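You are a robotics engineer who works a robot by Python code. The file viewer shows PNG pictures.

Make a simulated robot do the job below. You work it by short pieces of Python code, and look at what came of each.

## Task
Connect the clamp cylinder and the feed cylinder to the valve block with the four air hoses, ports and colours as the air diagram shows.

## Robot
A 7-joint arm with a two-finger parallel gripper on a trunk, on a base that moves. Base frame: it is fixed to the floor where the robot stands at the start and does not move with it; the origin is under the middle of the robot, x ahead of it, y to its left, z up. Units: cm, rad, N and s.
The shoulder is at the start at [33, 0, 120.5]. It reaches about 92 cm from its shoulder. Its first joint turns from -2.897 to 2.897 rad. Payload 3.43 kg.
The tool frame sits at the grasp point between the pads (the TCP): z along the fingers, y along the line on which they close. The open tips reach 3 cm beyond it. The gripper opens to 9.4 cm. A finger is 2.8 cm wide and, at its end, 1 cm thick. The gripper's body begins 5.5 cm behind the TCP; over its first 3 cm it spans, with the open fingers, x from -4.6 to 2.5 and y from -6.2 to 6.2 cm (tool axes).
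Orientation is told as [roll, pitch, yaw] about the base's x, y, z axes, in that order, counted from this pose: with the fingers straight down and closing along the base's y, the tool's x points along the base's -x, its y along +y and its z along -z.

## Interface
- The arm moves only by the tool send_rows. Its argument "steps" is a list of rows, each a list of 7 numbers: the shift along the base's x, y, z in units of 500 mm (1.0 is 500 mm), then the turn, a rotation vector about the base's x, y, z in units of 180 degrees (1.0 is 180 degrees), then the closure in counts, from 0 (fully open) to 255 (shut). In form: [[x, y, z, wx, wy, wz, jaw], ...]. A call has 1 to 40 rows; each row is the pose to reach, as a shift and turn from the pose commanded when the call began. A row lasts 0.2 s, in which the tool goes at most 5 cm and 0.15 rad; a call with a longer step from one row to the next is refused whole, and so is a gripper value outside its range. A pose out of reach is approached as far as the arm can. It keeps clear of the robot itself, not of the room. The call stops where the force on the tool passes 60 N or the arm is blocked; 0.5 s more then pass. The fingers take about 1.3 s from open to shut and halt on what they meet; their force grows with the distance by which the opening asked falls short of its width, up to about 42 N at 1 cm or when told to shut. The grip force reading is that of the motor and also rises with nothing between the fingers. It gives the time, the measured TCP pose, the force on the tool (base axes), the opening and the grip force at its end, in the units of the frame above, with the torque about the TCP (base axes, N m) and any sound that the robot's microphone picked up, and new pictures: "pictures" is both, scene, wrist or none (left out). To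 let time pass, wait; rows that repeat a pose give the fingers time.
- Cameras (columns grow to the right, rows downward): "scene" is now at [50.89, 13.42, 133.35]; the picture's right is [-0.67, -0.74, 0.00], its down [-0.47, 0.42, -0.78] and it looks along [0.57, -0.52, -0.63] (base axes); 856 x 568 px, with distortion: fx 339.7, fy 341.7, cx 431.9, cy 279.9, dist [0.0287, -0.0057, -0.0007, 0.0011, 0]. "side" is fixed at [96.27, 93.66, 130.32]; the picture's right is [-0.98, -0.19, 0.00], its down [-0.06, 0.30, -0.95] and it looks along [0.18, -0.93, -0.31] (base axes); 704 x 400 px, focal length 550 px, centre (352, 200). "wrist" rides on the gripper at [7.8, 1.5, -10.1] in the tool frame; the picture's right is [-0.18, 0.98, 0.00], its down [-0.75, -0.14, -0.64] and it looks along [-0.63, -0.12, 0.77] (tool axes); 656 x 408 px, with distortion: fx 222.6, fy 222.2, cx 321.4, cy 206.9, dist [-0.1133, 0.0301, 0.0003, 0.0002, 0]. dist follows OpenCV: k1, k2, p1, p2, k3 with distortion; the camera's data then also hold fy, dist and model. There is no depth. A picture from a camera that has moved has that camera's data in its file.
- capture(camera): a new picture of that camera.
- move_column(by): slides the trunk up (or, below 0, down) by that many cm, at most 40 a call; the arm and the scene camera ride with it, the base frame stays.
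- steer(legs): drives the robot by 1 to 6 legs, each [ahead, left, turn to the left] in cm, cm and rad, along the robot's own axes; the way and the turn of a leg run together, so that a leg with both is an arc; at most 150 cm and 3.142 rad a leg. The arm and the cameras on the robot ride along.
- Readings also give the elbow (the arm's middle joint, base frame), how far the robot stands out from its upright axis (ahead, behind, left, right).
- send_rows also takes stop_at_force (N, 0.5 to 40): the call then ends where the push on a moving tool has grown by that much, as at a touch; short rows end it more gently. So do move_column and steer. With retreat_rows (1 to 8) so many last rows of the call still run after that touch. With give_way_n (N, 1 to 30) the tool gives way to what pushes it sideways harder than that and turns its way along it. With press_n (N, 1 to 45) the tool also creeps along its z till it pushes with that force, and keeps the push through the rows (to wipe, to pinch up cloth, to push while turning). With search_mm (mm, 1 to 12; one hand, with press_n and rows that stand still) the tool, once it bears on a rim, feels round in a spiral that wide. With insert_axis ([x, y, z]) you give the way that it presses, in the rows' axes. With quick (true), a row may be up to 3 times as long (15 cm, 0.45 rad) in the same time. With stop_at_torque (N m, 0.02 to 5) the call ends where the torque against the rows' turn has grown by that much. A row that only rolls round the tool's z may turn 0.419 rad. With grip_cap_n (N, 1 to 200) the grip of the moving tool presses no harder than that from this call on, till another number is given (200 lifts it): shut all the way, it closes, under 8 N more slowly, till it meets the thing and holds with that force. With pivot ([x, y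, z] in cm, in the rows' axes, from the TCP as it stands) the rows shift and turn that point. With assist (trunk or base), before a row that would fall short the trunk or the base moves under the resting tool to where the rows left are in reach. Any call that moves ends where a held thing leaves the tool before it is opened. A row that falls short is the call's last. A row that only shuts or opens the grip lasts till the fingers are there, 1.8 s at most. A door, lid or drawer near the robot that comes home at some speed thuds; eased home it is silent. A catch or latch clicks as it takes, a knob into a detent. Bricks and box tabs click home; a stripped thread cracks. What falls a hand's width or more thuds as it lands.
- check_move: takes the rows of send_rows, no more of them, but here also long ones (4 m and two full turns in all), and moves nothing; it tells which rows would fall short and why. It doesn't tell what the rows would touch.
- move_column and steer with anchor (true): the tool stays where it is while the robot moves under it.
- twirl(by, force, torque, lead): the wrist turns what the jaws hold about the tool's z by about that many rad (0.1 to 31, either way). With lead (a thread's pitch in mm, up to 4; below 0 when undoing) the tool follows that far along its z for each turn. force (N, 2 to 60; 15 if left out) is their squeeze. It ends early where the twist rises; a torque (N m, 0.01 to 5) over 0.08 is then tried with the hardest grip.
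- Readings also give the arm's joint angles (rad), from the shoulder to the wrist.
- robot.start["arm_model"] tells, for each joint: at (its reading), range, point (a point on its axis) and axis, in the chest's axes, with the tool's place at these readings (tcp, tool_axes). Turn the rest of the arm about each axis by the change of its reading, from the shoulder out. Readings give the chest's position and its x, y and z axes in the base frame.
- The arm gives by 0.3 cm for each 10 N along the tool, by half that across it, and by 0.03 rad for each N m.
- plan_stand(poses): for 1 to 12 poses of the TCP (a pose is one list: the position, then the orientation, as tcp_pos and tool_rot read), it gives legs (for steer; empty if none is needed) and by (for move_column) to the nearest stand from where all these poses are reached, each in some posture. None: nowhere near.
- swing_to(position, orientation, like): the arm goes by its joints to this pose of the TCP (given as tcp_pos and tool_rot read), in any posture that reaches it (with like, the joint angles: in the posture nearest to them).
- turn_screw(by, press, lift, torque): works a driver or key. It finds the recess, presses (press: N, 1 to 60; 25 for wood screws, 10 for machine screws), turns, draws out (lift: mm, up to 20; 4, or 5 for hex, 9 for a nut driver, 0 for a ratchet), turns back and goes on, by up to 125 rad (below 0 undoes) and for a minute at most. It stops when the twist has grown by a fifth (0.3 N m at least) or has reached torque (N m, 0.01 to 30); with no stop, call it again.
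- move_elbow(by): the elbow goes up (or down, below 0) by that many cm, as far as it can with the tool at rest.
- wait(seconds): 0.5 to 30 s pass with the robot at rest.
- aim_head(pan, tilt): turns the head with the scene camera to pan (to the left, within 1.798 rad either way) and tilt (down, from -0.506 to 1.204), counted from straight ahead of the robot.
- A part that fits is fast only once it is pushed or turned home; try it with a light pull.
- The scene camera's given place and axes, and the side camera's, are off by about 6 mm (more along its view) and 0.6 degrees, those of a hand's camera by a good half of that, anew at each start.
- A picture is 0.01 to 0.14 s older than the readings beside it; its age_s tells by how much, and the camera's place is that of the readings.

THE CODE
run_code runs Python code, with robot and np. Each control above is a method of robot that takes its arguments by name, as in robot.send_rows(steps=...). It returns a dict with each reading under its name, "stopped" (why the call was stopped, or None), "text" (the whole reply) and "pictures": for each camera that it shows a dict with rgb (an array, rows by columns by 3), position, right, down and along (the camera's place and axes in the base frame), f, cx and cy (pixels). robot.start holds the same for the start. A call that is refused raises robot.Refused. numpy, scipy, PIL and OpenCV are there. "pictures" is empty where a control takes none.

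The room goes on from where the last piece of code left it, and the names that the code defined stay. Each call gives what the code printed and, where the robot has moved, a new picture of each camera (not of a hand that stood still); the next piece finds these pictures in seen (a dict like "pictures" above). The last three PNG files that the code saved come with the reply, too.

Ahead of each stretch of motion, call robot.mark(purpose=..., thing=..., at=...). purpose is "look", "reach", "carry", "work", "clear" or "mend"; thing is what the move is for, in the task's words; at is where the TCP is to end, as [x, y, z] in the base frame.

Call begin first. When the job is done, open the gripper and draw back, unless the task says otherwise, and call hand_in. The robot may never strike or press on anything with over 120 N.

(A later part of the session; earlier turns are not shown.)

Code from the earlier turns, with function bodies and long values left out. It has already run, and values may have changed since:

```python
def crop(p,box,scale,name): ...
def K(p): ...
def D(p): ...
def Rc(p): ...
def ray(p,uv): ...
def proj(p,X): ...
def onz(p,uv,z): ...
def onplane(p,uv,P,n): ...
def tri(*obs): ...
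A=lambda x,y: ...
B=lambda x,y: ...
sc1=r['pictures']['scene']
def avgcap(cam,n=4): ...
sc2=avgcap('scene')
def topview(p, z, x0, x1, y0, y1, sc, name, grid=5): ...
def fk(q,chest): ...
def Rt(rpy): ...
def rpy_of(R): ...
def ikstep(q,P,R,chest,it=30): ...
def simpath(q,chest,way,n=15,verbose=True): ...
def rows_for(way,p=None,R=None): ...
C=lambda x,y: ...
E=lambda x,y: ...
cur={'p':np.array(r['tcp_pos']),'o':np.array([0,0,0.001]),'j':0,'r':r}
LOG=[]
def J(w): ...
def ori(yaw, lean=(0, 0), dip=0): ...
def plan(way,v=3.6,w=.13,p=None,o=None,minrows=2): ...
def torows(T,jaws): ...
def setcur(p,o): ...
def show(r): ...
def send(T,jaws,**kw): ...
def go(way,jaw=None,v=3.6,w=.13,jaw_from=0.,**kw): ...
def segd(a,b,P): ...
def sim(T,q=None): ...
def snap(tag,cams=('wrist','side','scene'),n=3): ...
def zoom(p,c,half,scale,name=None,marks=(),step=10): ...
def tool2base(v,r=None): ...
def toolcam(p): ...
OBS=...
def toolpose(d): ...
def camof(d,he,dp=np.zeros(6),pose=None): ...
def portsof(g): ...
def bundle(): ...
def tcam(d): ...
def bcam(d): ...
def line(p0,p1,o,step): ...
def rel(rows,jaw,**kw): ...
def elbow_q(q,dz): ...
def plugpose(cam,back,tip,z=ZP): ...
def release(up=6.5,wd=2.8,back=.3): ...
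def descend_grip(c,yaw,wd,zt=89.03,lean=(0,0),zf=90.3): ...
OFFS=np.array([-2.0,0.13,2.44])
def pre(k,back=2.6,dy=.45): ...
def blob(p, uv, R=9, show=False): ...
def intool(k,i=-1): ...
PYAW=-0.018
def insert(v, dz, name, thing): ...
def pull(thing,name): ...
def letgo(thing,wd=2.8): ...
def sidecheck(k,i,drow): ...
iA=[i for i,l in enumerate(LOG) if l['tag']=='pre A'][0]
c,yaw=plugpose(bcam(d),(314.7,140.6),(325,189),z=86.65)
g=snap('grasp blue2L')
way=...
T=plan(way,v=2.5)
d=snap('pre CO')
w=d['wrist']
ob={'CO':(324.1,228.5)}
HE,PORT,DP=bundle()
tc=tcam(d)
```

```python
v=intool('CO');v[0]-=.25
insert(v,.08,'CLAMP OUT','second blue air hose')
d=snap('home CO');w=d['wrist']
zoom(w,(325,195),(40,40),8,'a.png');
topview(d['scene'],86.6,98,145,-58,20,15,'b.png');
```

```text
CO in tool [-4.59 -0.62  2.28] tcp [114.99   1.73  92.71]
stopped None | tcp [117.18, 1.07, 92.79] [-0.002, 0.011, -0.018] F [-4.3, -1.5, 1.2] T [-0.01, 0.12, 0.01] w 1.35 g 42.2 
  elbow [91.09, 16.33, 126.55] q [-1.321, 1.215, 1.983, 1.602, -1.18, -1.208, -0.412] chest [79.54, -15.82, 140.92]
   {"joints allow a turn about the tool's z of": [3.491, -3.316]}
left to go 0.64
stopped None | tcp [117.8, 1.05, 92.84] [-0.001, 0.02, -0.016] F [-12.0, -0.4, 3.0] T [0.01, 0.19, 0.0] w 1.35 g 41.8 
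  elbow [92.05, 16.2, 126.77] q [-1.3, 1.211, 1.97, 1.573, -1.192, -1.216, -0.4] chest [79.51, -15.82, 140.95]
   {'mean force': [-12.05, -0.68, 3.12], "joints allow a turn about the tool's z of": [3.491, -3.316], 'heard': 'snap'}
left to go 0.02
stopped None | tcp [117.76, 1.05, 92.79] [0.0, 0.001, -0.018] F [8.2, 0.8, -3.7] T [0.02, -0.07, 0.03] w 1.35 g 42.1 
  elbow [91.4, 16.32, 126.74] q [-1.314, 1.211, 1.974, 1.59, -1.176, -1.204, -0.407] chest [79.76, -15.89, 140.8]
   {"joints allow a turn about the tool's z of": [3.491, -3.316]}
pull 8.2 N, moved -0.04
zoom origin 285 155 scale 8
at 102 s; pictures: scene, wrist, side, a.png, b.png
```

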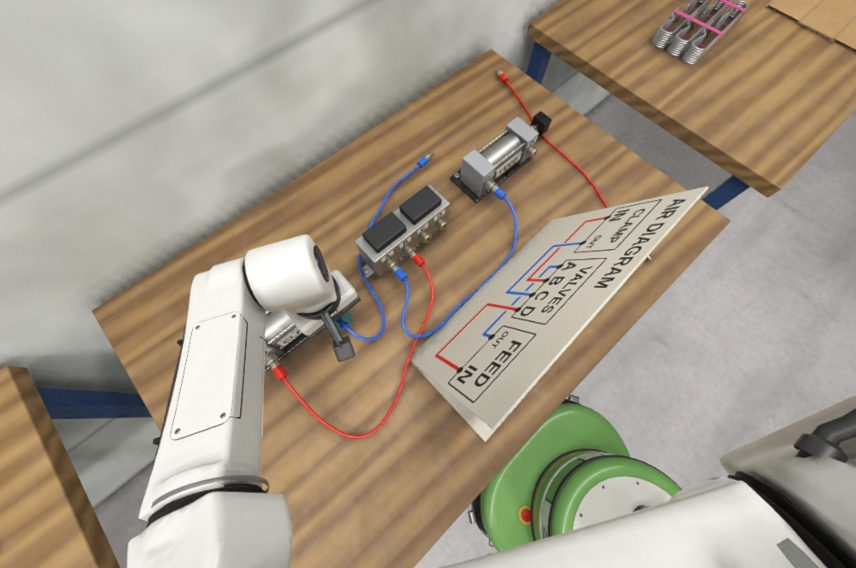

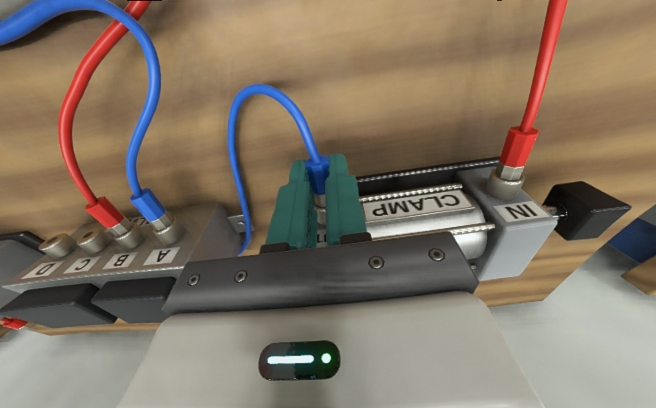

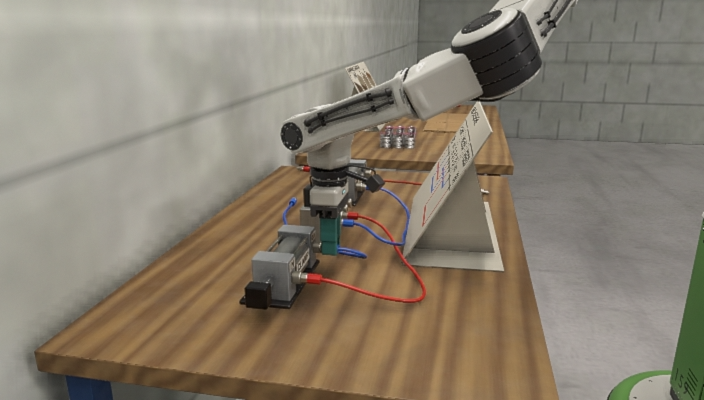

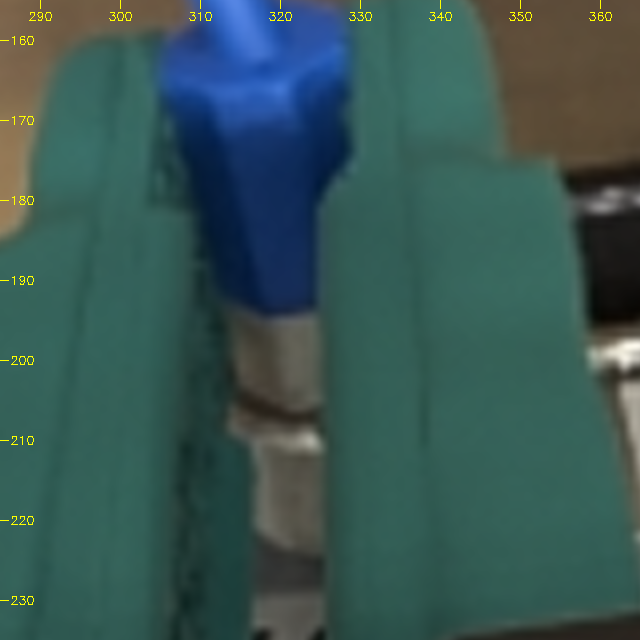

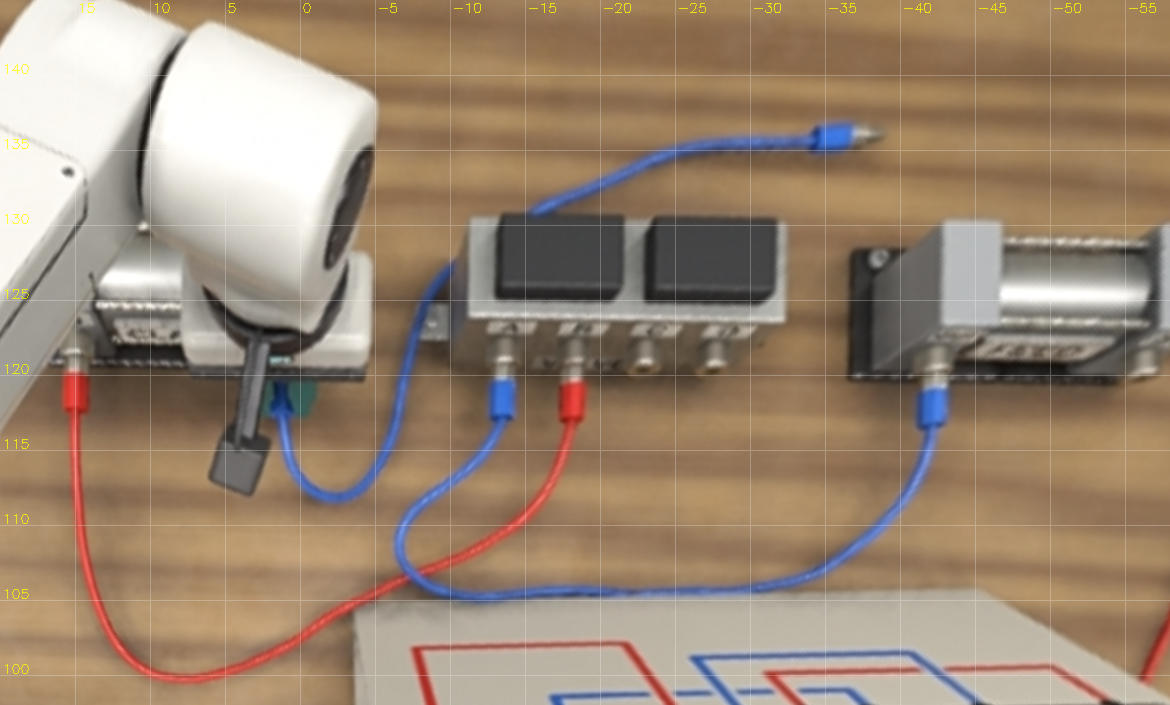

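```python
c,yaw=np.array([136.1,-35.5,86.6]),-1.52
p=cur['p']
way=[(p+[-.4,0,4.5],ori(0)),([121,-8,101.5],ori(-.4)),([133,-30,100.5],ori(-1.35)),([c[0],c[1],93.2],ori(yaw))]
T=plan(way+[([c[0],c[1],89],ori(yaw))]);sim(T)
ck=robot.check_move(steps=torows(T,[cur['j']]*len(T)))['text'];print(ck)
if ck.startswith('every'):
    letgo('second blue air hose at CLAMP OUT',2.8)
    robot.mark(purpose="reach",thing="second blue air hose, second plug",at=[float(c[0]),float(c[1]),89])
    go(way)
    d=snap('above blue2R');w=d['wrist']
    zoom(w,(325,160),(50,50),9,'a.png');
```

```text
rows 18 dist to card upper/fore/hand/finger/cam [20.87 21.05 18.45 14.26 15.22] elbow [113.09 -16.91 124.17] q [-0.08  1.12  1.71  0.6  -1.41 -1.13  0.93] err 0.000
every row is in reach
stopped None | tcp [117.68, 1.18, 92.75] [0.0, 0.001, -0.018] F [-0.4, 0.7, -0.2] T [0.0, 0.01, 0.0] w 2.83 g 0.0 
  elbow [91.4, 16.32, 126.74] q [-1.314, 1.211, 1.972, 1.59, -1.176, -1.204, -0.405] chest [79.44, -15.86, 140.89]
   {'mean force': [0.58, -0.46, -1.14], "joints allow a turn about the tool's z of": [3.491, -3.316]}
stopped None | tcp [136.29, -35.42, 93.01] [0.0, 0.009, -1.517] F [-0.8, -0.1, 0.7] T [0.02, -0.03, 0.04] w 2.83 g 0.1 
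  elbow [113.62, -15.02, 126.43] q [-0.14, 1.18, 1.709, 0.738, -1.388, -1.201, 0.857] chest [79.46, -15.87, 140.86]
   {"joints allow a turn about the tool's z of": [2.094, -3.84]}
zoom origin 275 110 scale 9
at 108 s; pictures: scene, wrist, side, a.png
```

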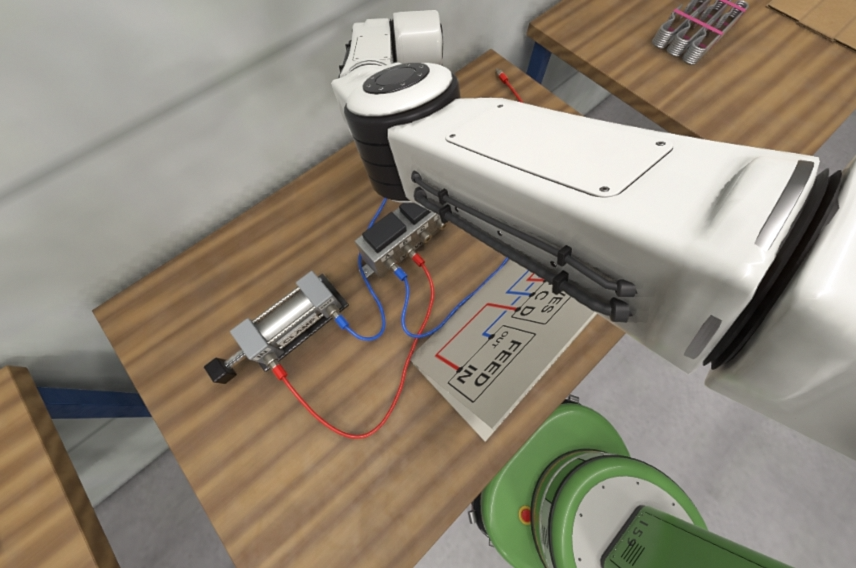

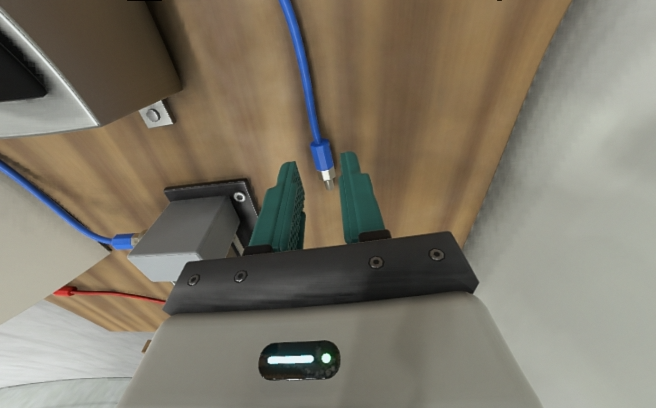

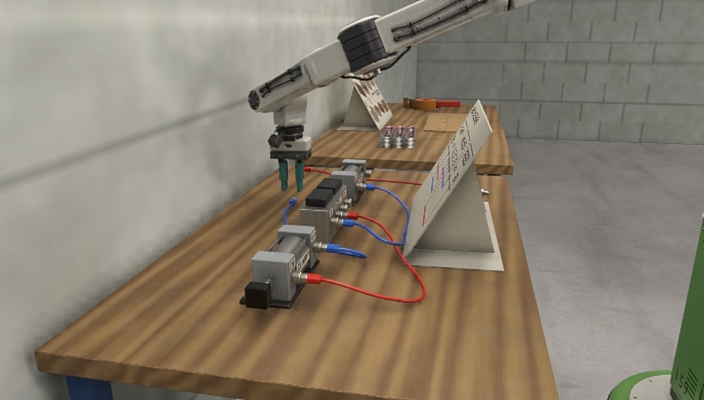

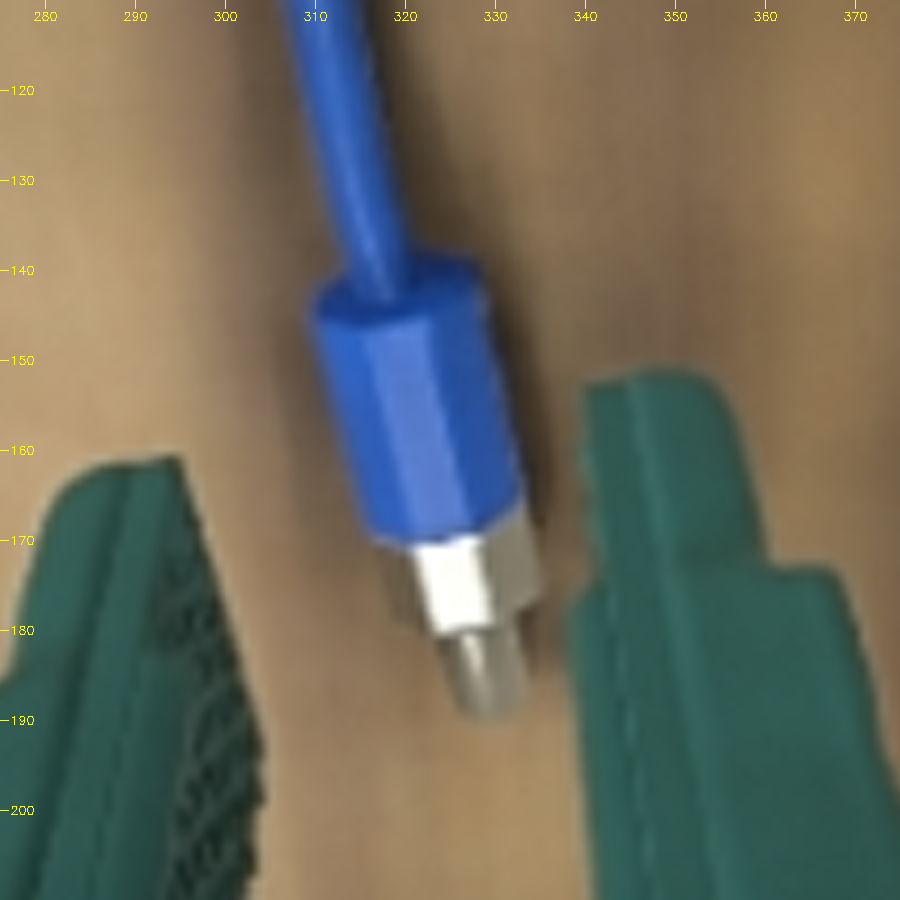

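```python
c,yaw=plugpose(bcam(d),(319.2,142.3),(330,189.7),z=86.65)
u=np.array([np.cos(yaw),np.sin(yaw),0])
r=descend_grip(c-.05*u,yaw,2.8,zt=89.03)
g=snap('grasp blue2R');zoom(g['wrist'],(325,190),(40,40),8,'a.png')
way1=[([135,-32,96],ori(-1.5)),([128,-24,108],ori(-1.45)),([118,-21,114],ori(-1.3)),([110.5,-22,108],ori(-1.1))]
way2=[([110,-22.5,98],ori(-.95)),([111.5,-22,93.8],ori(-.5)),(pre('C'),ori(PYAW))]
T=plan(way1+way2,v=2.8)
for k in list(range(5,len(T),5))+[len(T)]: sim(T[:k])
```

```text
centre [136.26 -35.66  86.65] yaw -1.498 len 4.68
stopped None | tcp [136.41, -35.5, 90.14] [0.0, 0.007, -1.499] F [1.1, 0.0, 0.1] T [-0.03, 0.01, -0.01] w 2.83 g 0.1 
  elbow [113.22, -17.35, 124.7] q [-0.079, 1.129, 1.677, 0.6, -1.386, -1.157, 0.913] chest [79.46, -15.88, 140.86]
   {"joints allow a turn about the tool's z of": [2.094, -3.84]}
stopped stopped in row 4: the force on the tool changed by as much as was asked; the commanded pose now lies on the row's line, as far along as the tool got | tcp [136.35, -35.39, 89.01] [0.0, 0.007, -1.499] F [-1.8, 0.9, 2.1] T [-0.02, 0.0, -0.02] w 2.83 g 0.0 
  elbow [112.73, -17.85, 124.32] q [-0.056, 1.11, 1.665, 0.55, -1.384, -1.14, 0.941] chest [79.45, -15.88, 140.86]
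   {"joints allow a turn about the tool's z of": [1.92, -3.84], 'stopped in row 4': "the force on the tool changed by as much as was asked; the commanded pose now lies on the row's line, as far along as the tool got"}
zoom origin 285 150 scale 8
rows 5 dist to card upper/fore/hand/finger/cam [20.99 25.74 32.1  30.05 35.27] elbow [113.48  -6.34 129.03] q [-0.38  1.26  1.73  1.1  -1.36 -1.29  0.72] err 0.000
rows 10 dist to card upper/fore/hand/finger/cam [20.99 25.74 32.1  28.8  35.27] elbow [110.29   4.03 134.36] q [-0.67  1.41  1.72  1.58 -1.41 -1.43  0.51] err 0.000
rows 15 dist to card upper/fore/hand/finger/cam [20.99 25.74 25.72 21.28 27.77] elbow [105.78  10.19 136.71] q [-0.88  1.47  1.7   2.04 -1.42 -1.5   0.08] err 0.000
rows 20 dist to card upper/fore/hand/finger/cam [20.99 21.91 15.22 10.76 15.71] elbow [104.08   9.55 129.2 ] q [-0.9   1.29  1.93  2.11 -1.14 -1.43 -0.26] err 0.000
rows 25 dist to card upper/fore/hand/finger/cam [16.89 16.23 11.99  7.55  9.78] elbow [100.79   8.36 122.26] q [-0.95  1.09  1.99  1.92 -0.96 -1.39 -0.61] err 0.000
rows 30 dist to card upper/fore/hand/finger/cam [14.31 14.61 11.99  7.55  9.5 ] elbow [ 98.92   7.59 119.43] q [-0.99  0.99  1.89  1.82 -0.92 -1.45 -0.95] err 0.000
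at 110 s; pictures: scene, wrist, side, a.png
```

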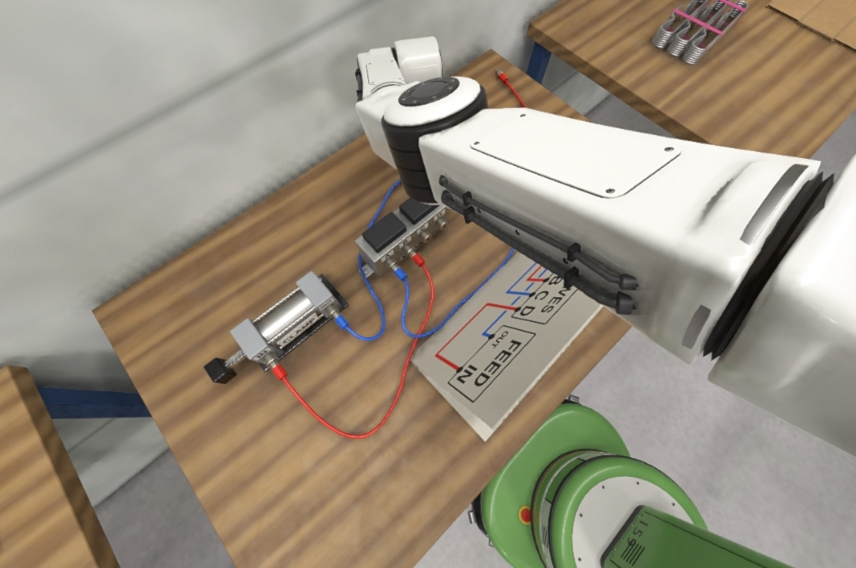

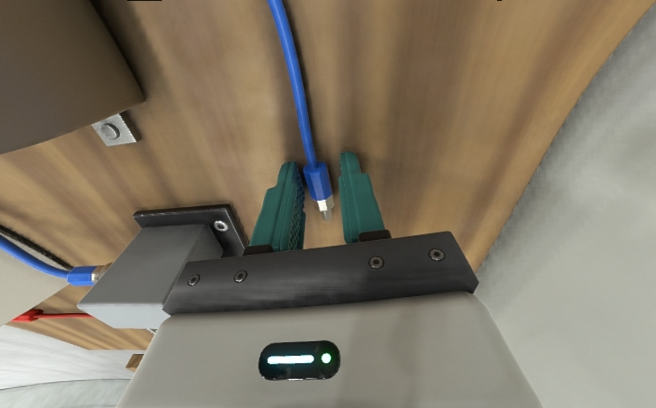

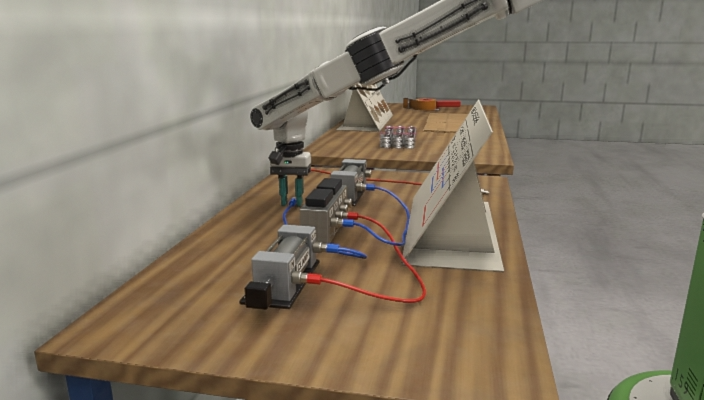

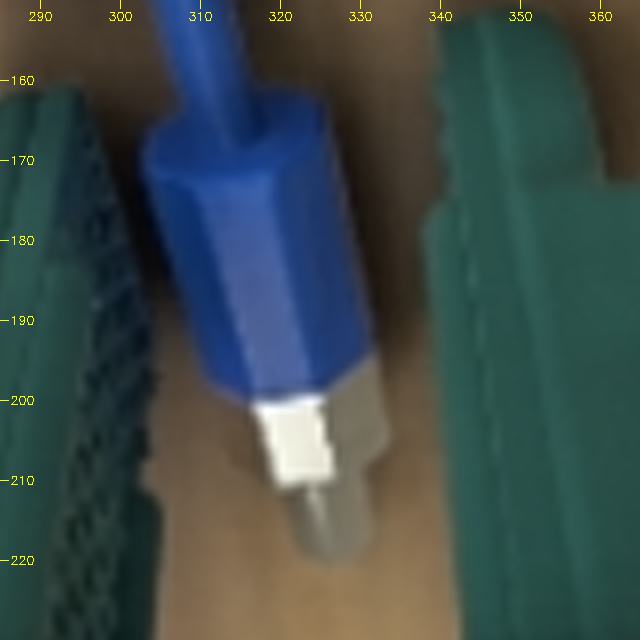

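```python
r=send(np.array([np.r_[cur['p'],cur['o']]]),255)
g=snap('grasp blue2R');zoom(g['wrist'],(325,190),(40,40),8,'a.png')
if 1.2<r['gripper_width']<1.55:
    robot.mark(purpose="carry",thing="second blue air hose, second plug, to valve port C",at=[float(x) for x in PORT['C']+OFFS])
    go(way1+[([110,-22.5,102],ori(-1.0))],v=2.8)
    d=snap('mid C')
```

```text
stopped None | tcp [136.35, -35.44, 89.01] [0.0, 0.007, -1.499] F [0.6, 0.9, 1.0] T [0.01, -0.04, -0.04] w 1.36 g 41.8 
  elbow [112.5, -17.77, 124.11] q [-0.054, 1.11, 1.663, 0.548, -1.384, -1.14, 0.941] chest [79.46, -15.88, 140.86]
   {'mean force': [-0.51, 0.45, 1.22], "joints allow a turn about the tool's z of": [1.92, -3.84]}
zoom origin 285 150 scale 8
stopped None | tcp [110.09, -22.62, 101.94] [0.001, 0.003, -0.999] F [-0.3, -0.5, 0.2] T [0.02, 0.0, -0.02] w 1.36 g 41.6 
  elbow [103.85, 9.35, 128.76] q [-0.897, 1.267, 1.929, 2.103, -1.124, -1.436, -0.293] chest [79.52, -15.77, 140.83]
   {"joints allow a turn about the tool's z of": [3.665, -3.142]}
at 116 s; pictures: scene, wrist, side, a.png
```

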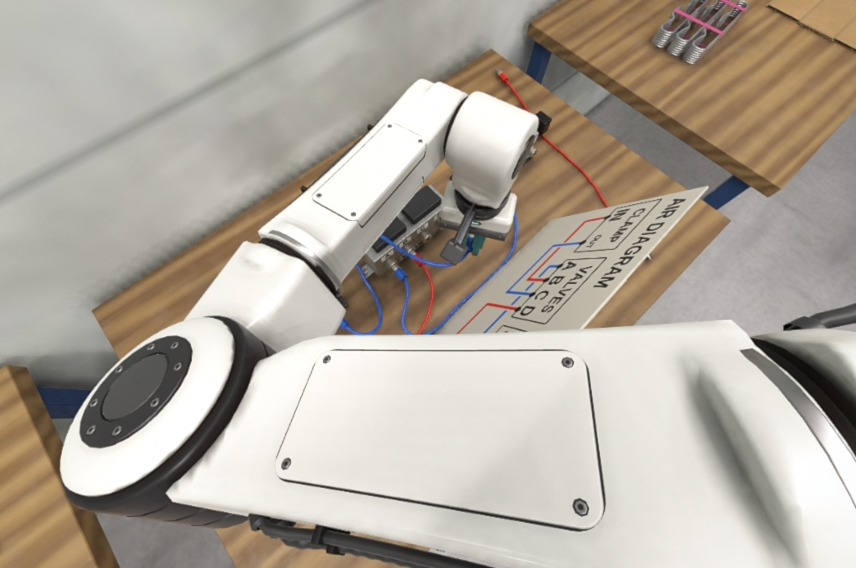

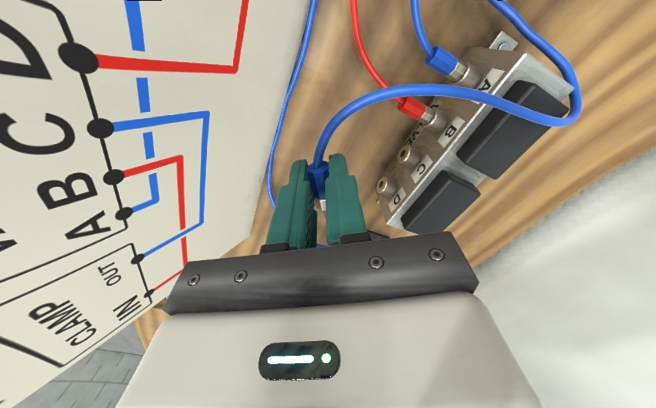

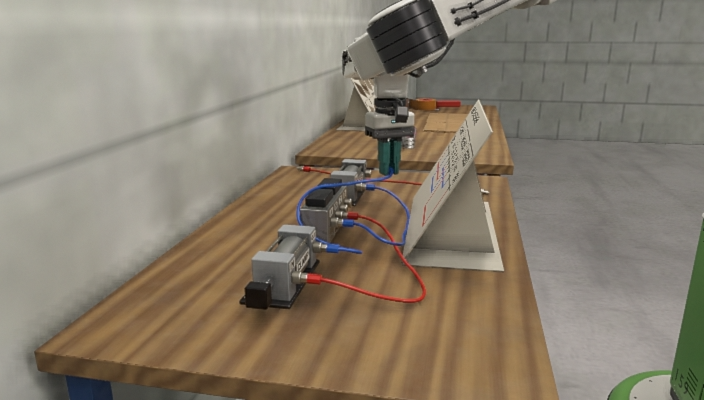

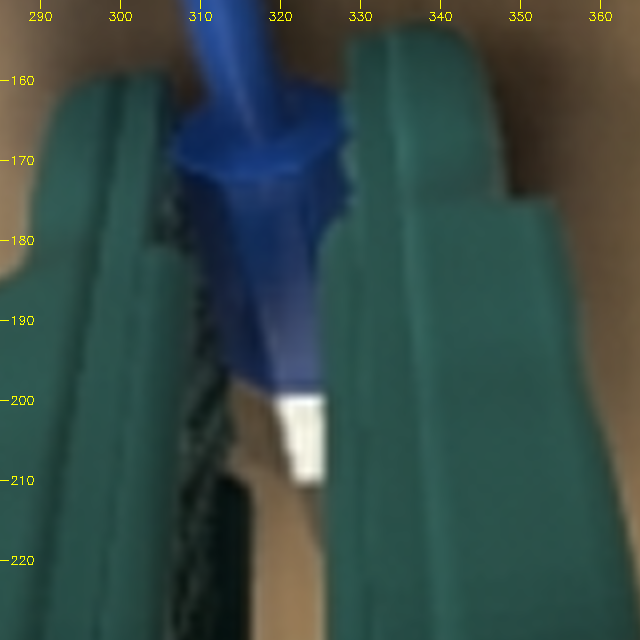

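```python
robot.mark(purpose="mend",thing="second blue air hose, off the valve block",at=[108,-5,116])
way=[([110,-13,108],ori(-1.0)),([108,-5,116],ori(-.9))]
sim(plan(way,v=2.5));go(way,v=2.5)
d=snap('mid C2')
zoom(d['side'],(350,190),(90,90),5,'a.png');
```

```text
rows 11 dist to card upper/fore/hand/finger/cam [22.18 21.59 15.13 10.68 15.44] elbow [ 87.77  20.6  141.49] q [-1.45  1.6   1.73  2.26 -1.49 -1.43  0.08] err 0.000
stopped None | tcp [108.09, -5.15, 116.0] [-0.004, 0.003, -0.897] F [0.0, -0.7, 0.5] T [0.02, 0.03, -0.04] w 1.36 g 42.0 
  elbow [86.9, 20.04, 135.3] q [-1.471, 1.403, 1.63, 2.258, -1.407, -1.635, 0.11] chest [79.43, -15.89, 141.49]
   {"joints allow a turn about the tool's z of": [0.349, -3.142]}
zoom origin 260 100 scale 5
at 119 s; pictures: scene, wrist, side, a.png
```

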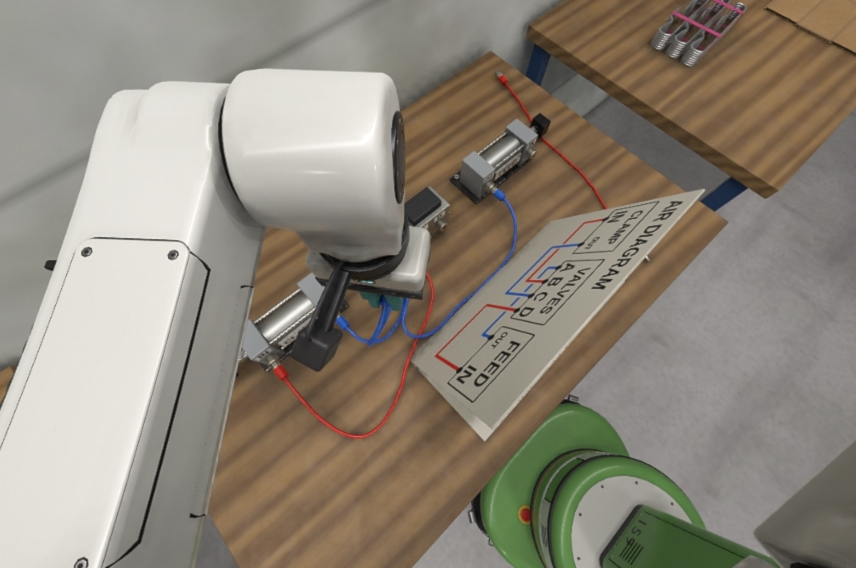

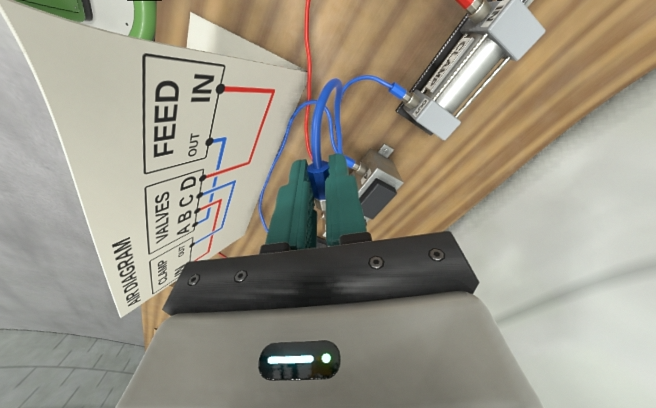

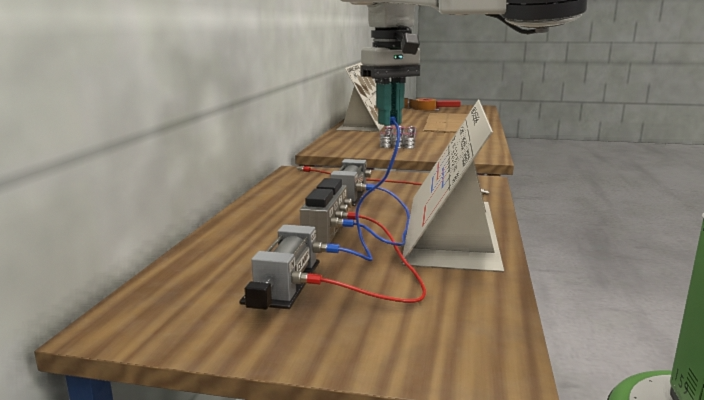

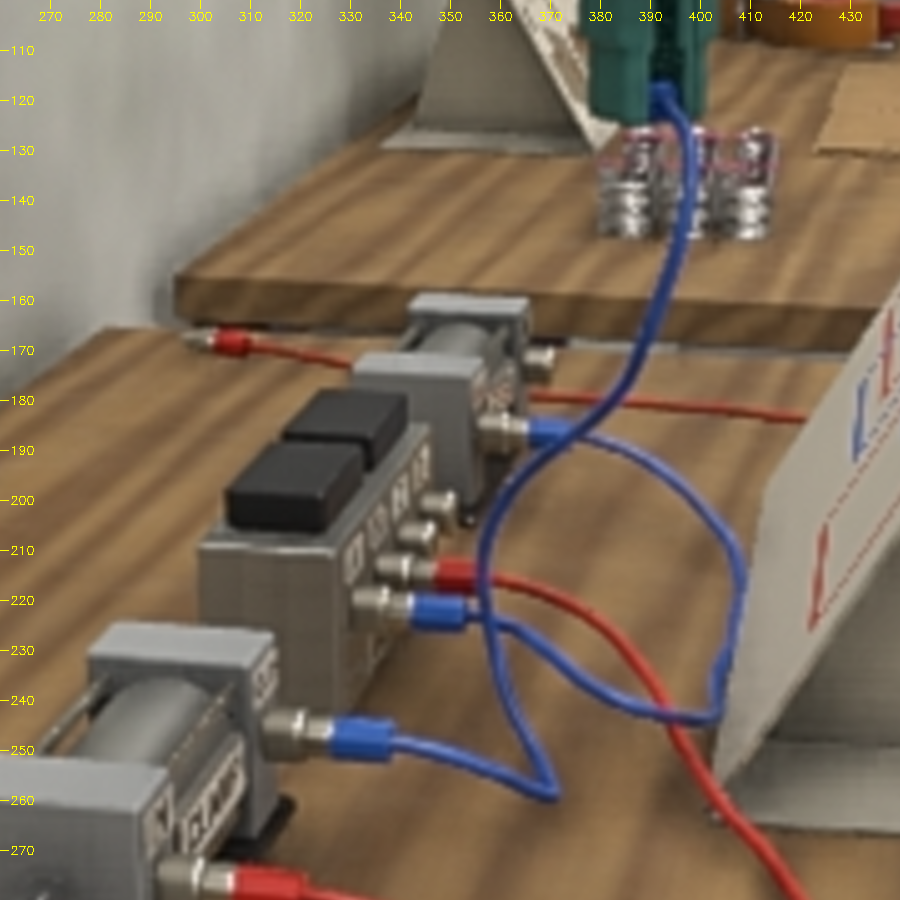

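```python
wayA=[([108,-16,112.5],ori(-.8)),([108.5,-24,104],ori(-.65))]
wayB=[([109.5,-24,97.5],ori(-.45)),([112,-22,93.6],ori(-.15)),(pre('C')+[0,0,-.03],ori(PYAW))]
TA=plan(wayA,v=2.8);qa=sim(TA)
TB=plan(wayB,v=2.8,p=TA[-1][:3],o=TA[-1][3:]);sim(TB,qa)
for dz in(8,12): qb=sim(TB,elbow_q(qa,dz))
```

```text
rows 11 dist to card upper/fore/hand/finger/cam [18.52 18.46 14.55 10.09 12.78] elbow [101.75   8.41 124.15] q [-0.94  1.11  1.82  2.16 -1.05 -1.64 -0.62] err 0.000
rows 8 dist to card upper/fore/hand/finger/cam [12.55 12.51 11.96  7.52  8.58] elbow [ 97.07   6.84 117.8 ] q [-1.04  0.91  1.85  1.82 -0.86 -1.51 -0.88] err 0.000
rows 8 dist to card upper/fore/hand/finger/cam [18.65 18.32 11.96  7.52  8.58] elbow [102.5    7.8  124.29] q [-0.9   1.13  2.01  1.79 -1.02 -1.29 -1.05] err 0.000
rows 8 dist to card upper/fore/hand/finger/cam [21.36 19.13 11.96  7.52  8.58] elbow [105.12   7.28 127.62] q [-0.83  1.24  2.09  1.79 -1.1  -1.17 -1.13] err 0.000
at 119 s; pictures: none, as the robot has not moved
```

```python
robot.mark(purpose="carry",thing="second blue air hose, second plug, to valve port C",at=[float(x) for x in PORT['C']+OFFS])
go(wayA,v=2.8)
r=robot.move_elbow(by=12);cur['r']=r;show(r)
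go(wayB,v=2.5)
d=snap('pre C');w=d['wrist']
zoom(w,(325,200),(40,40),10,'a.png',marks=[proj(bcam(d),PORT['C'])])
zoom(d['side'],(365,215),(45,35),11,'b.png');
```

```text
stopped None | tcp [108.58, -23.88, 104.04] [0.0, 0.003, -0.647] F [-0.4, 0.0, -0.1] T [0.01, -0.03, 0.03] w 1.36 g 41.9 
  elbow [101.58, 8.21, 124.03] q [-0.939, 1.098, 1.815, 2.166, -1.049, -1.649, -0.618] chest [79.61, -15.78, 141.48]
   {"joints allow a turn about the tool's z of": [4.014, -2.618]}
stopped None | tcp [108.6, -23.87, 104.09] [0.0, 0.001, -0.647] F [0.4, -0.1, -0.1] T [0.0, 0.02, 0.01] w 1.36 g 42.0 
  elbow [107.87, 6.83, 135.48] q [-0.764, 1.454, 2.021, 2.15, -1.213, -1.271, -0.82] chest [79.61, -15.79, 141.5]
stopped None | tcp [114.61, -21.09, 92.79] [0.0, -0.001, -0.015] F [0.0, 0.1, -0.1] T [0.01, -0.01, 0.0] w 1.36 g 42.2 
  elbow [104.99, 7.55, 127.0] q [-0.838, 1.222, 2.073, 1.792, -1.086, -1.196, -1.126] chest [79.48, -16.02, 141.48]
   {"joints allow a turn about the tool's z of": [4.363, -2.967]}
zoom origin 285 160 scale 10
zoom origin 320 180 scale 11
at 125 s; pictures: scene, wrist, side, a.png, b.png
```

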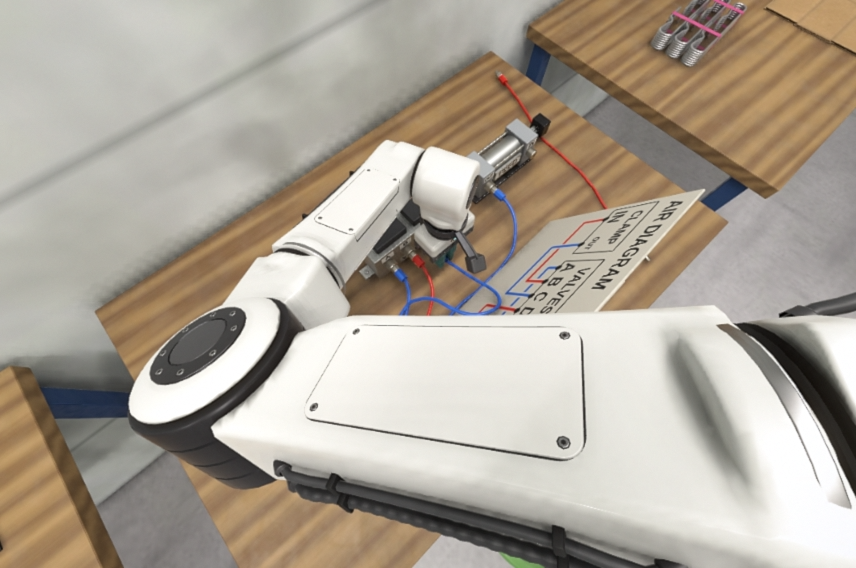

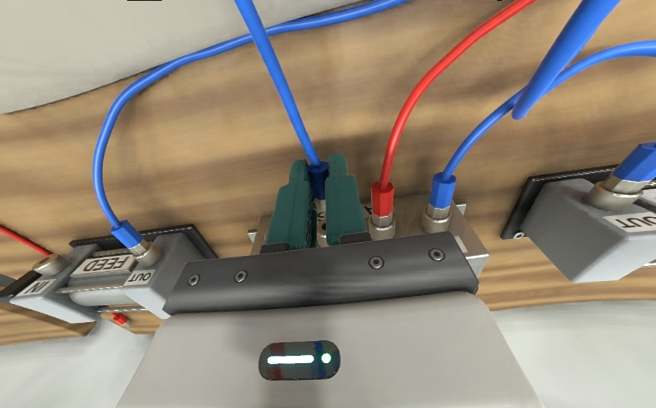

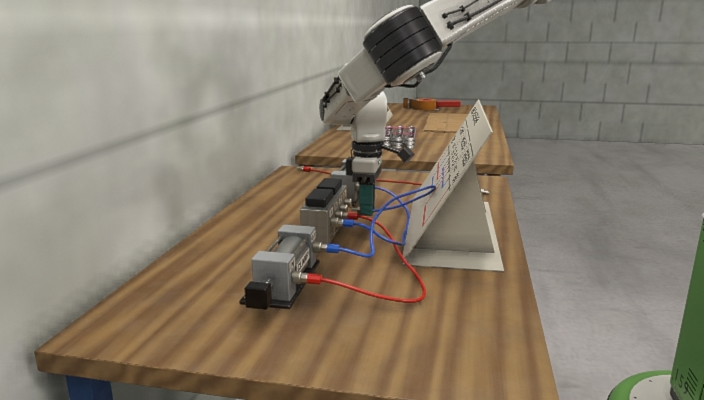

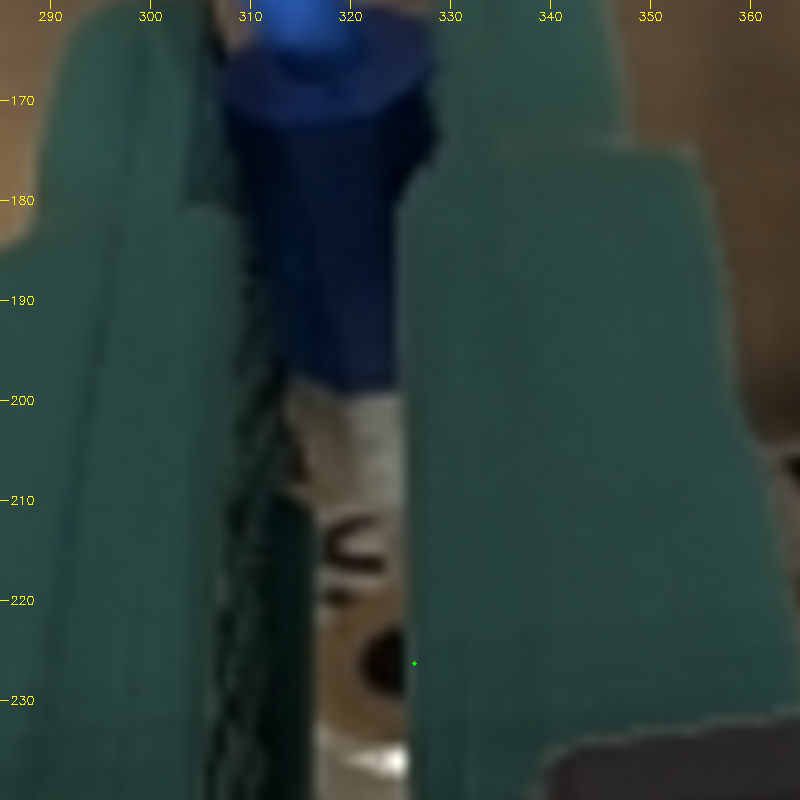

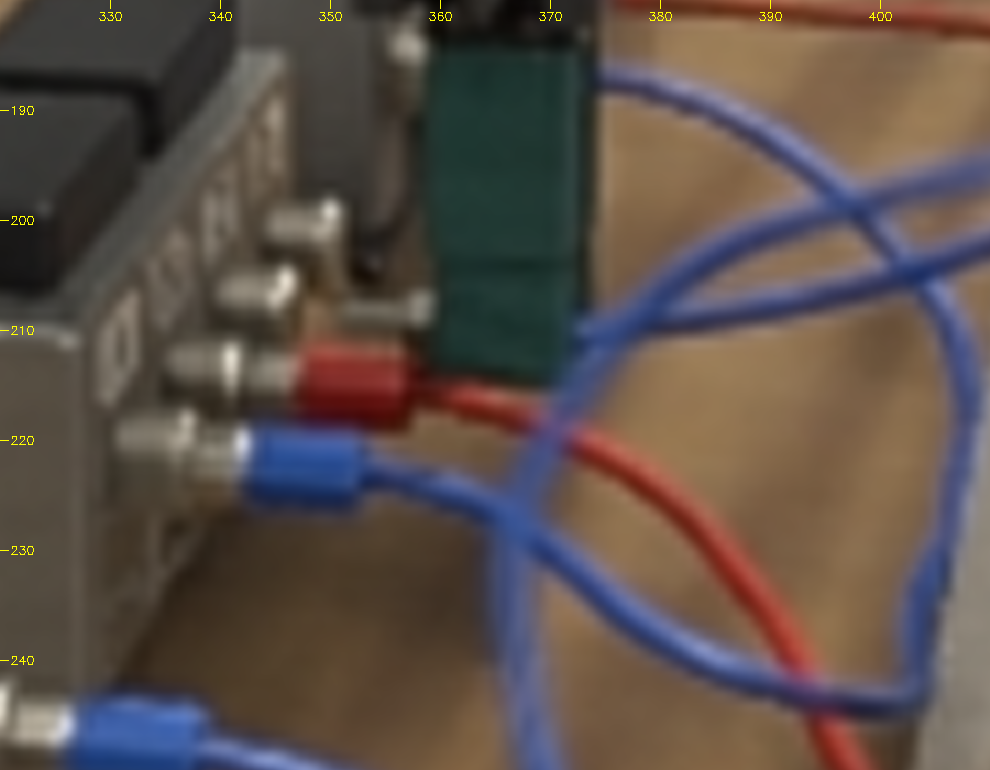

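```python
ob={'C':(326.3,226.0)}
OBS[len(LOG)-1]=ob
HE,PORT,DP=bundle();v=intool('C')
sdd=avgcap('side',12)
zoom(sdd,(352,210),(16,14),28,'b.png')
def prof(p,c0,c1,r0,r1): 
    g=p['rgb'][r0:r1,c0:c1].astype(float).mean((1,2));print(c0,c1,{r0+i:int(x) for i,x in enumerate(g)})
prof(sdd,341,344,202,213);prof(sdd,352,357,203,213)
iB=[i for i,l in enumerate(LOG) if l['tag']=='pre B'][0]
print('B');prof(LOG[iB]['side'],336,339,208,220);prof(LOG[iB]['side'],349,353,211,220)
print('A');prof(LOG[iA]['side'],332,335,215,227);prof(LOG[iA]['side'],345,349,218,228)
sidecheck('C',-1,0)
```

```text
cost 10.1 he [0.2664, 0.1218, -0.1936, 0.0042, -0.0026, 0.0031] line [119.1544, -0.0189, 90.3942] sd [0.04 0.   0.18] plug [114.98 -26.59 115.05 -24.41  87.38]
C in tool [-4.51 -0.43  2.43] tcp [114.62 -21.16  92.82]
zoom origin 336 196 scale 28
341 344 {202: 72, 203: 70, 204: 77, 205: 101, 206: 129, 207: 121, 208: 80, 209: 52, 210: 50, 211: 81, 212: 128}
352 357 {203: 42, 204: 44, 205: 33, 206: 45, 207: 61, 208: 90, 209: 71, 210: 57, 211: 80, 212: 97}
B
336 339 {208: 77, 209: 68, 210: 69, 211: 89, 212: 124, 213: 122, 214: 93, 215: 55, 216: 43, 217: 80, 218: 142, 219: 131}
349 353 {211: 84, 212: 82, 213: 85, 214: 90, 215: 99, 216: 76, 217: 63, 218: 64, 219: 75}
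A
332 335 {215: 66, 216: 62, 217: 74, 218: 104, 219: 128, 220: 125, 221: 95, 222: 68, 223: 62, 224: 60, 225: 59, 226: 58}
345 349 {218: 68, 219: 61, 220: 57, 221: 57, 222: 89, 223: 93, 224: 76, 225: 67, 226: 66, 227: 69}
C in tool [-4.51 -0.43  2.43] tcp [114.62 -21.16  92.82]
   expected rows 1.05; nipple lower by -0.25; plug axis z 2.18
at 125 s; pictures: b.png
```

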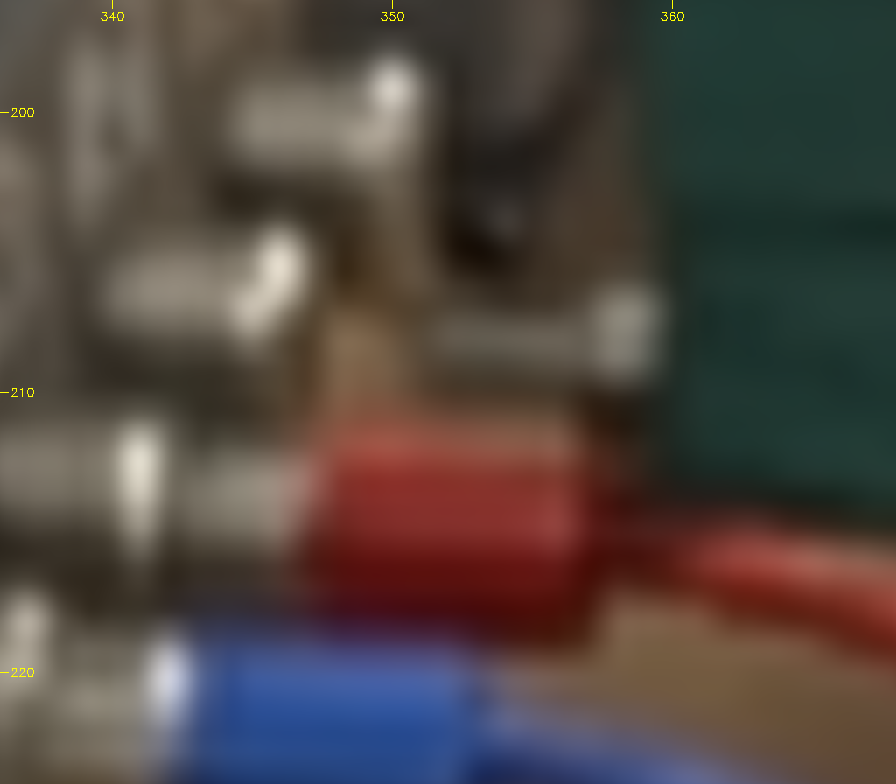

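```python
v=intool('C');v[0]+=.12
insert(v,-.08,'valve port C','second blue air hose')
d=snap('home C');w=d['wrist']
zoom(w,(345,195),(60,40),8,'a.png');
```

```text
C in tool [-4.51 -0.43  2.43] tcp [114.62 -21.16  92.82]
stopped None | tcp [116.34, -21.59, 92.82] [0.003, 0.001, -0.014] F [-5.1, 2.2, 1.7] T [0.0, 0.04, 0.09] w 1.36 g 41.5 
  elbow [105.64, 6.27, 126.71] q [-0.808, 1.213, 2.046, 1.731, -1.11, -1.199, -1.087] chest [79.46, -16.01, 141.48]
   {"joints allow a turn about the tool's z of": [4.189, -2.967]}
left to go 0.65
stopped None | tcp [117.07, -21.7, 92.78] [0.004, 0.011, -0.012] F [-13.3, 4.1, 1.9] T [0.07, 0.21, 0.12] w 1.36 g 42.0 
  elbow [105.84, 6.28, 126.72] q [-0.796, 1.211, 2.033, 1.7, -1.131, -1.203, -1.059] chest [79.56, -15.8, 141.53]
   {'mean force': [-12.53, 3.34, 2.79], "joints allow a turn about the tool's z of": [4.189, -2.793], 'heard': 'snap'}
left to go -0.08
stopped None | tcp [117.04, -21.69, 92.74] [0.002, -0.003, -0.013] F [4.0, 1.3, -1.7] T [0.03, 0.09, 0.07] w 1.36 g 42.1 
  elbow [105.43, 6.25, 126.66] q [-0.805, 1.211, 2.035, 1.716, -1.112, -1.199, -1.073] chest [79.57, -15.86, 141.46]
   {"joints allow a turn about the tool's z of": [4.189, -2.967]}
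pull 4.0 N, moved -0.03
zoom origin 285 155 scale 8
at 129 s; pictures: scene, wrist, side, a.png
```

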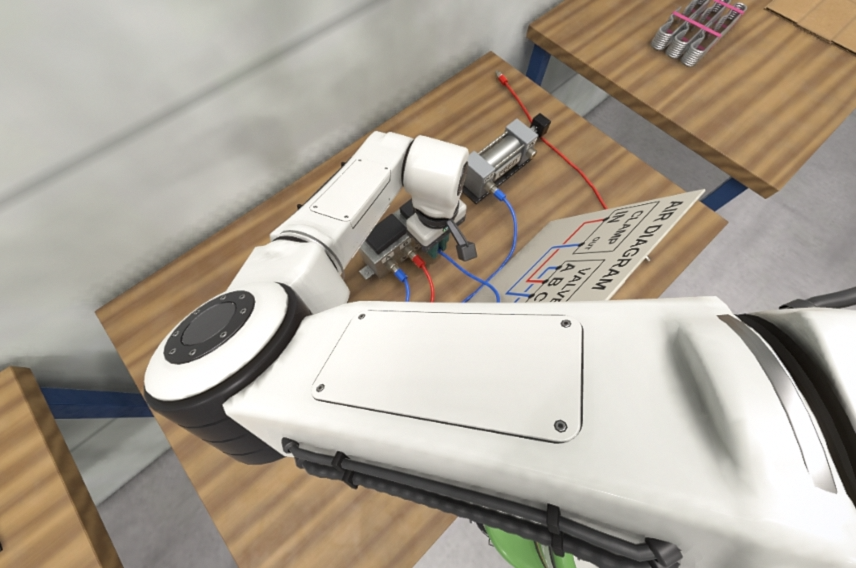

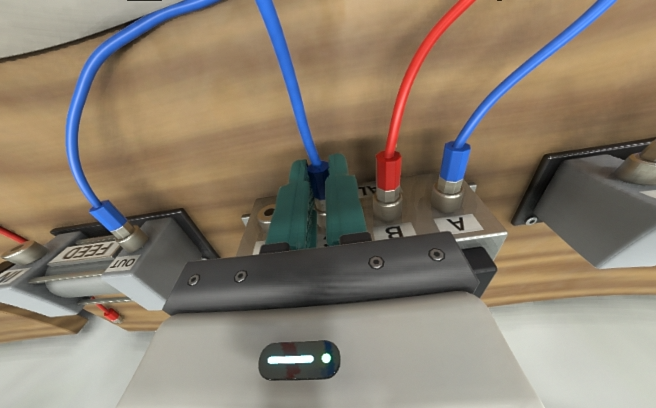

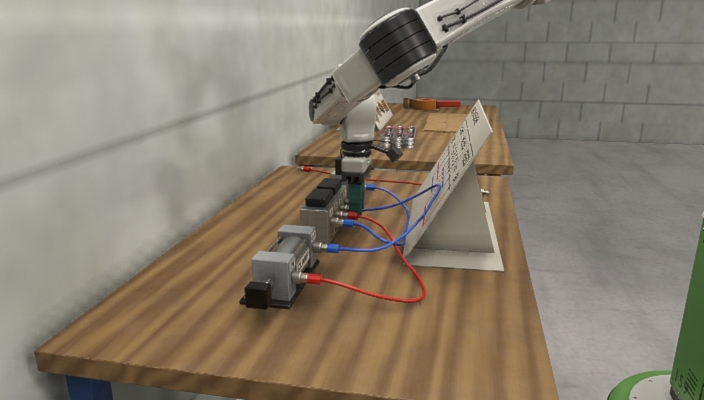

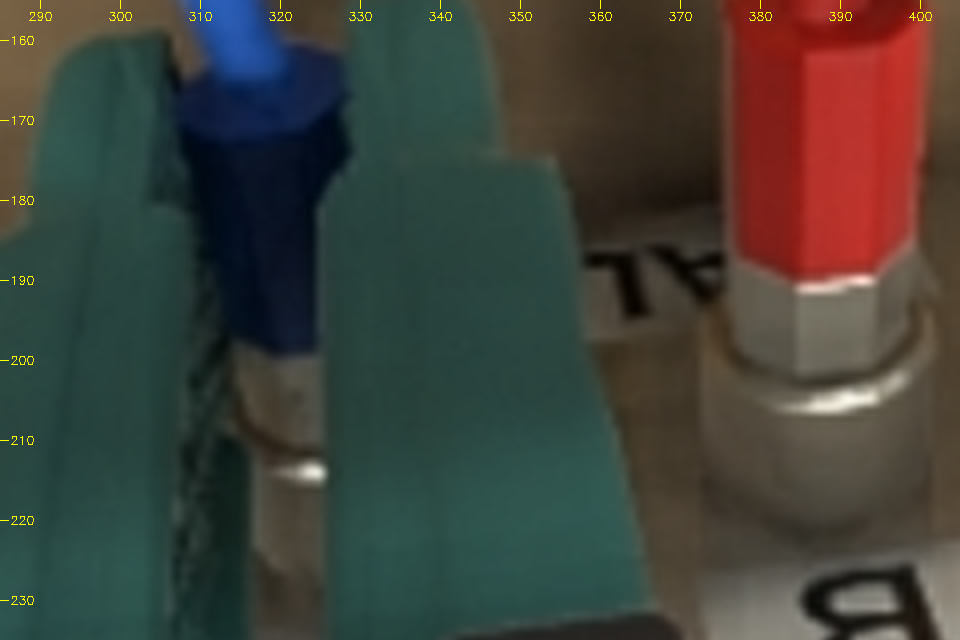

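```python
print('block top corners',tri((sc2,C(1093,211)),(sc1,E(1140,157))),tri((sc2,C(1116,236)),(sc1,E(1160,181))))
zoom(LOG[0]['scene'],(540,130),(50,70),7,'a.png')
sdn=avgcap('side',6);zoom(sdn,(400,180),(110,25),6,'b.png')
for uv in[(572,399),(472,517)]:
    print([onz(sc2,uv,z) for z in(5,10,15)])
print('far',plugpose(sc2,C(977,118),C(951,87)))
print('near',plugpose(sc1,E(1297,503),E(1323,553)))
for uv in [(1040,215),(1055,237),(1090,290),(1130,325),(1220,400)]: print(onz(sc2,C(*uv),86.3))
ch0=np.array(cur['r']['chest position']);q_now=np.array(cur['r']['joint angles'])
```

```text
block top corners (array([123.64, -60.66,  92.59]), [0.23, 0.23]) (array([121.46, -61.45,  91.47]), [0.06, 0.06])
zoom origin 490 60 scale 7
zoom origin 290 155 scale 6
[array([ 60.9, -45.1,   5. ]), array([ 62.08, -43.56,  10.  ]), array([ 63.25, -42.01,  15.  ])]
[array([60.53, 12.3 ,  5.  ]), array([61.72, 11.86, 10.  ]), array([62.91, 11.42, 15.  ])]
centre [141.06 -68.33  86.6 ] yaw -0.255 len 4.14
far (array([141.06, -68.33,  86.6 ]), -0.25451833555286313)
centre [ 89.39 -53.56  86.6 ] yaw 2.844 len 4.77
near (array([ 89.39, -53.56,  86.6 ]), 2.843858777991516)
[129.5  -64.22  86.3 ]
[127.13 -63.35  86.3 ]
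[121.64 -61.26  86.3 ]
[117.26 -60.87  86.3 ]
[108.1  -60.28  86.3 ]
at 129 s; pictures: a.png, b.png
```

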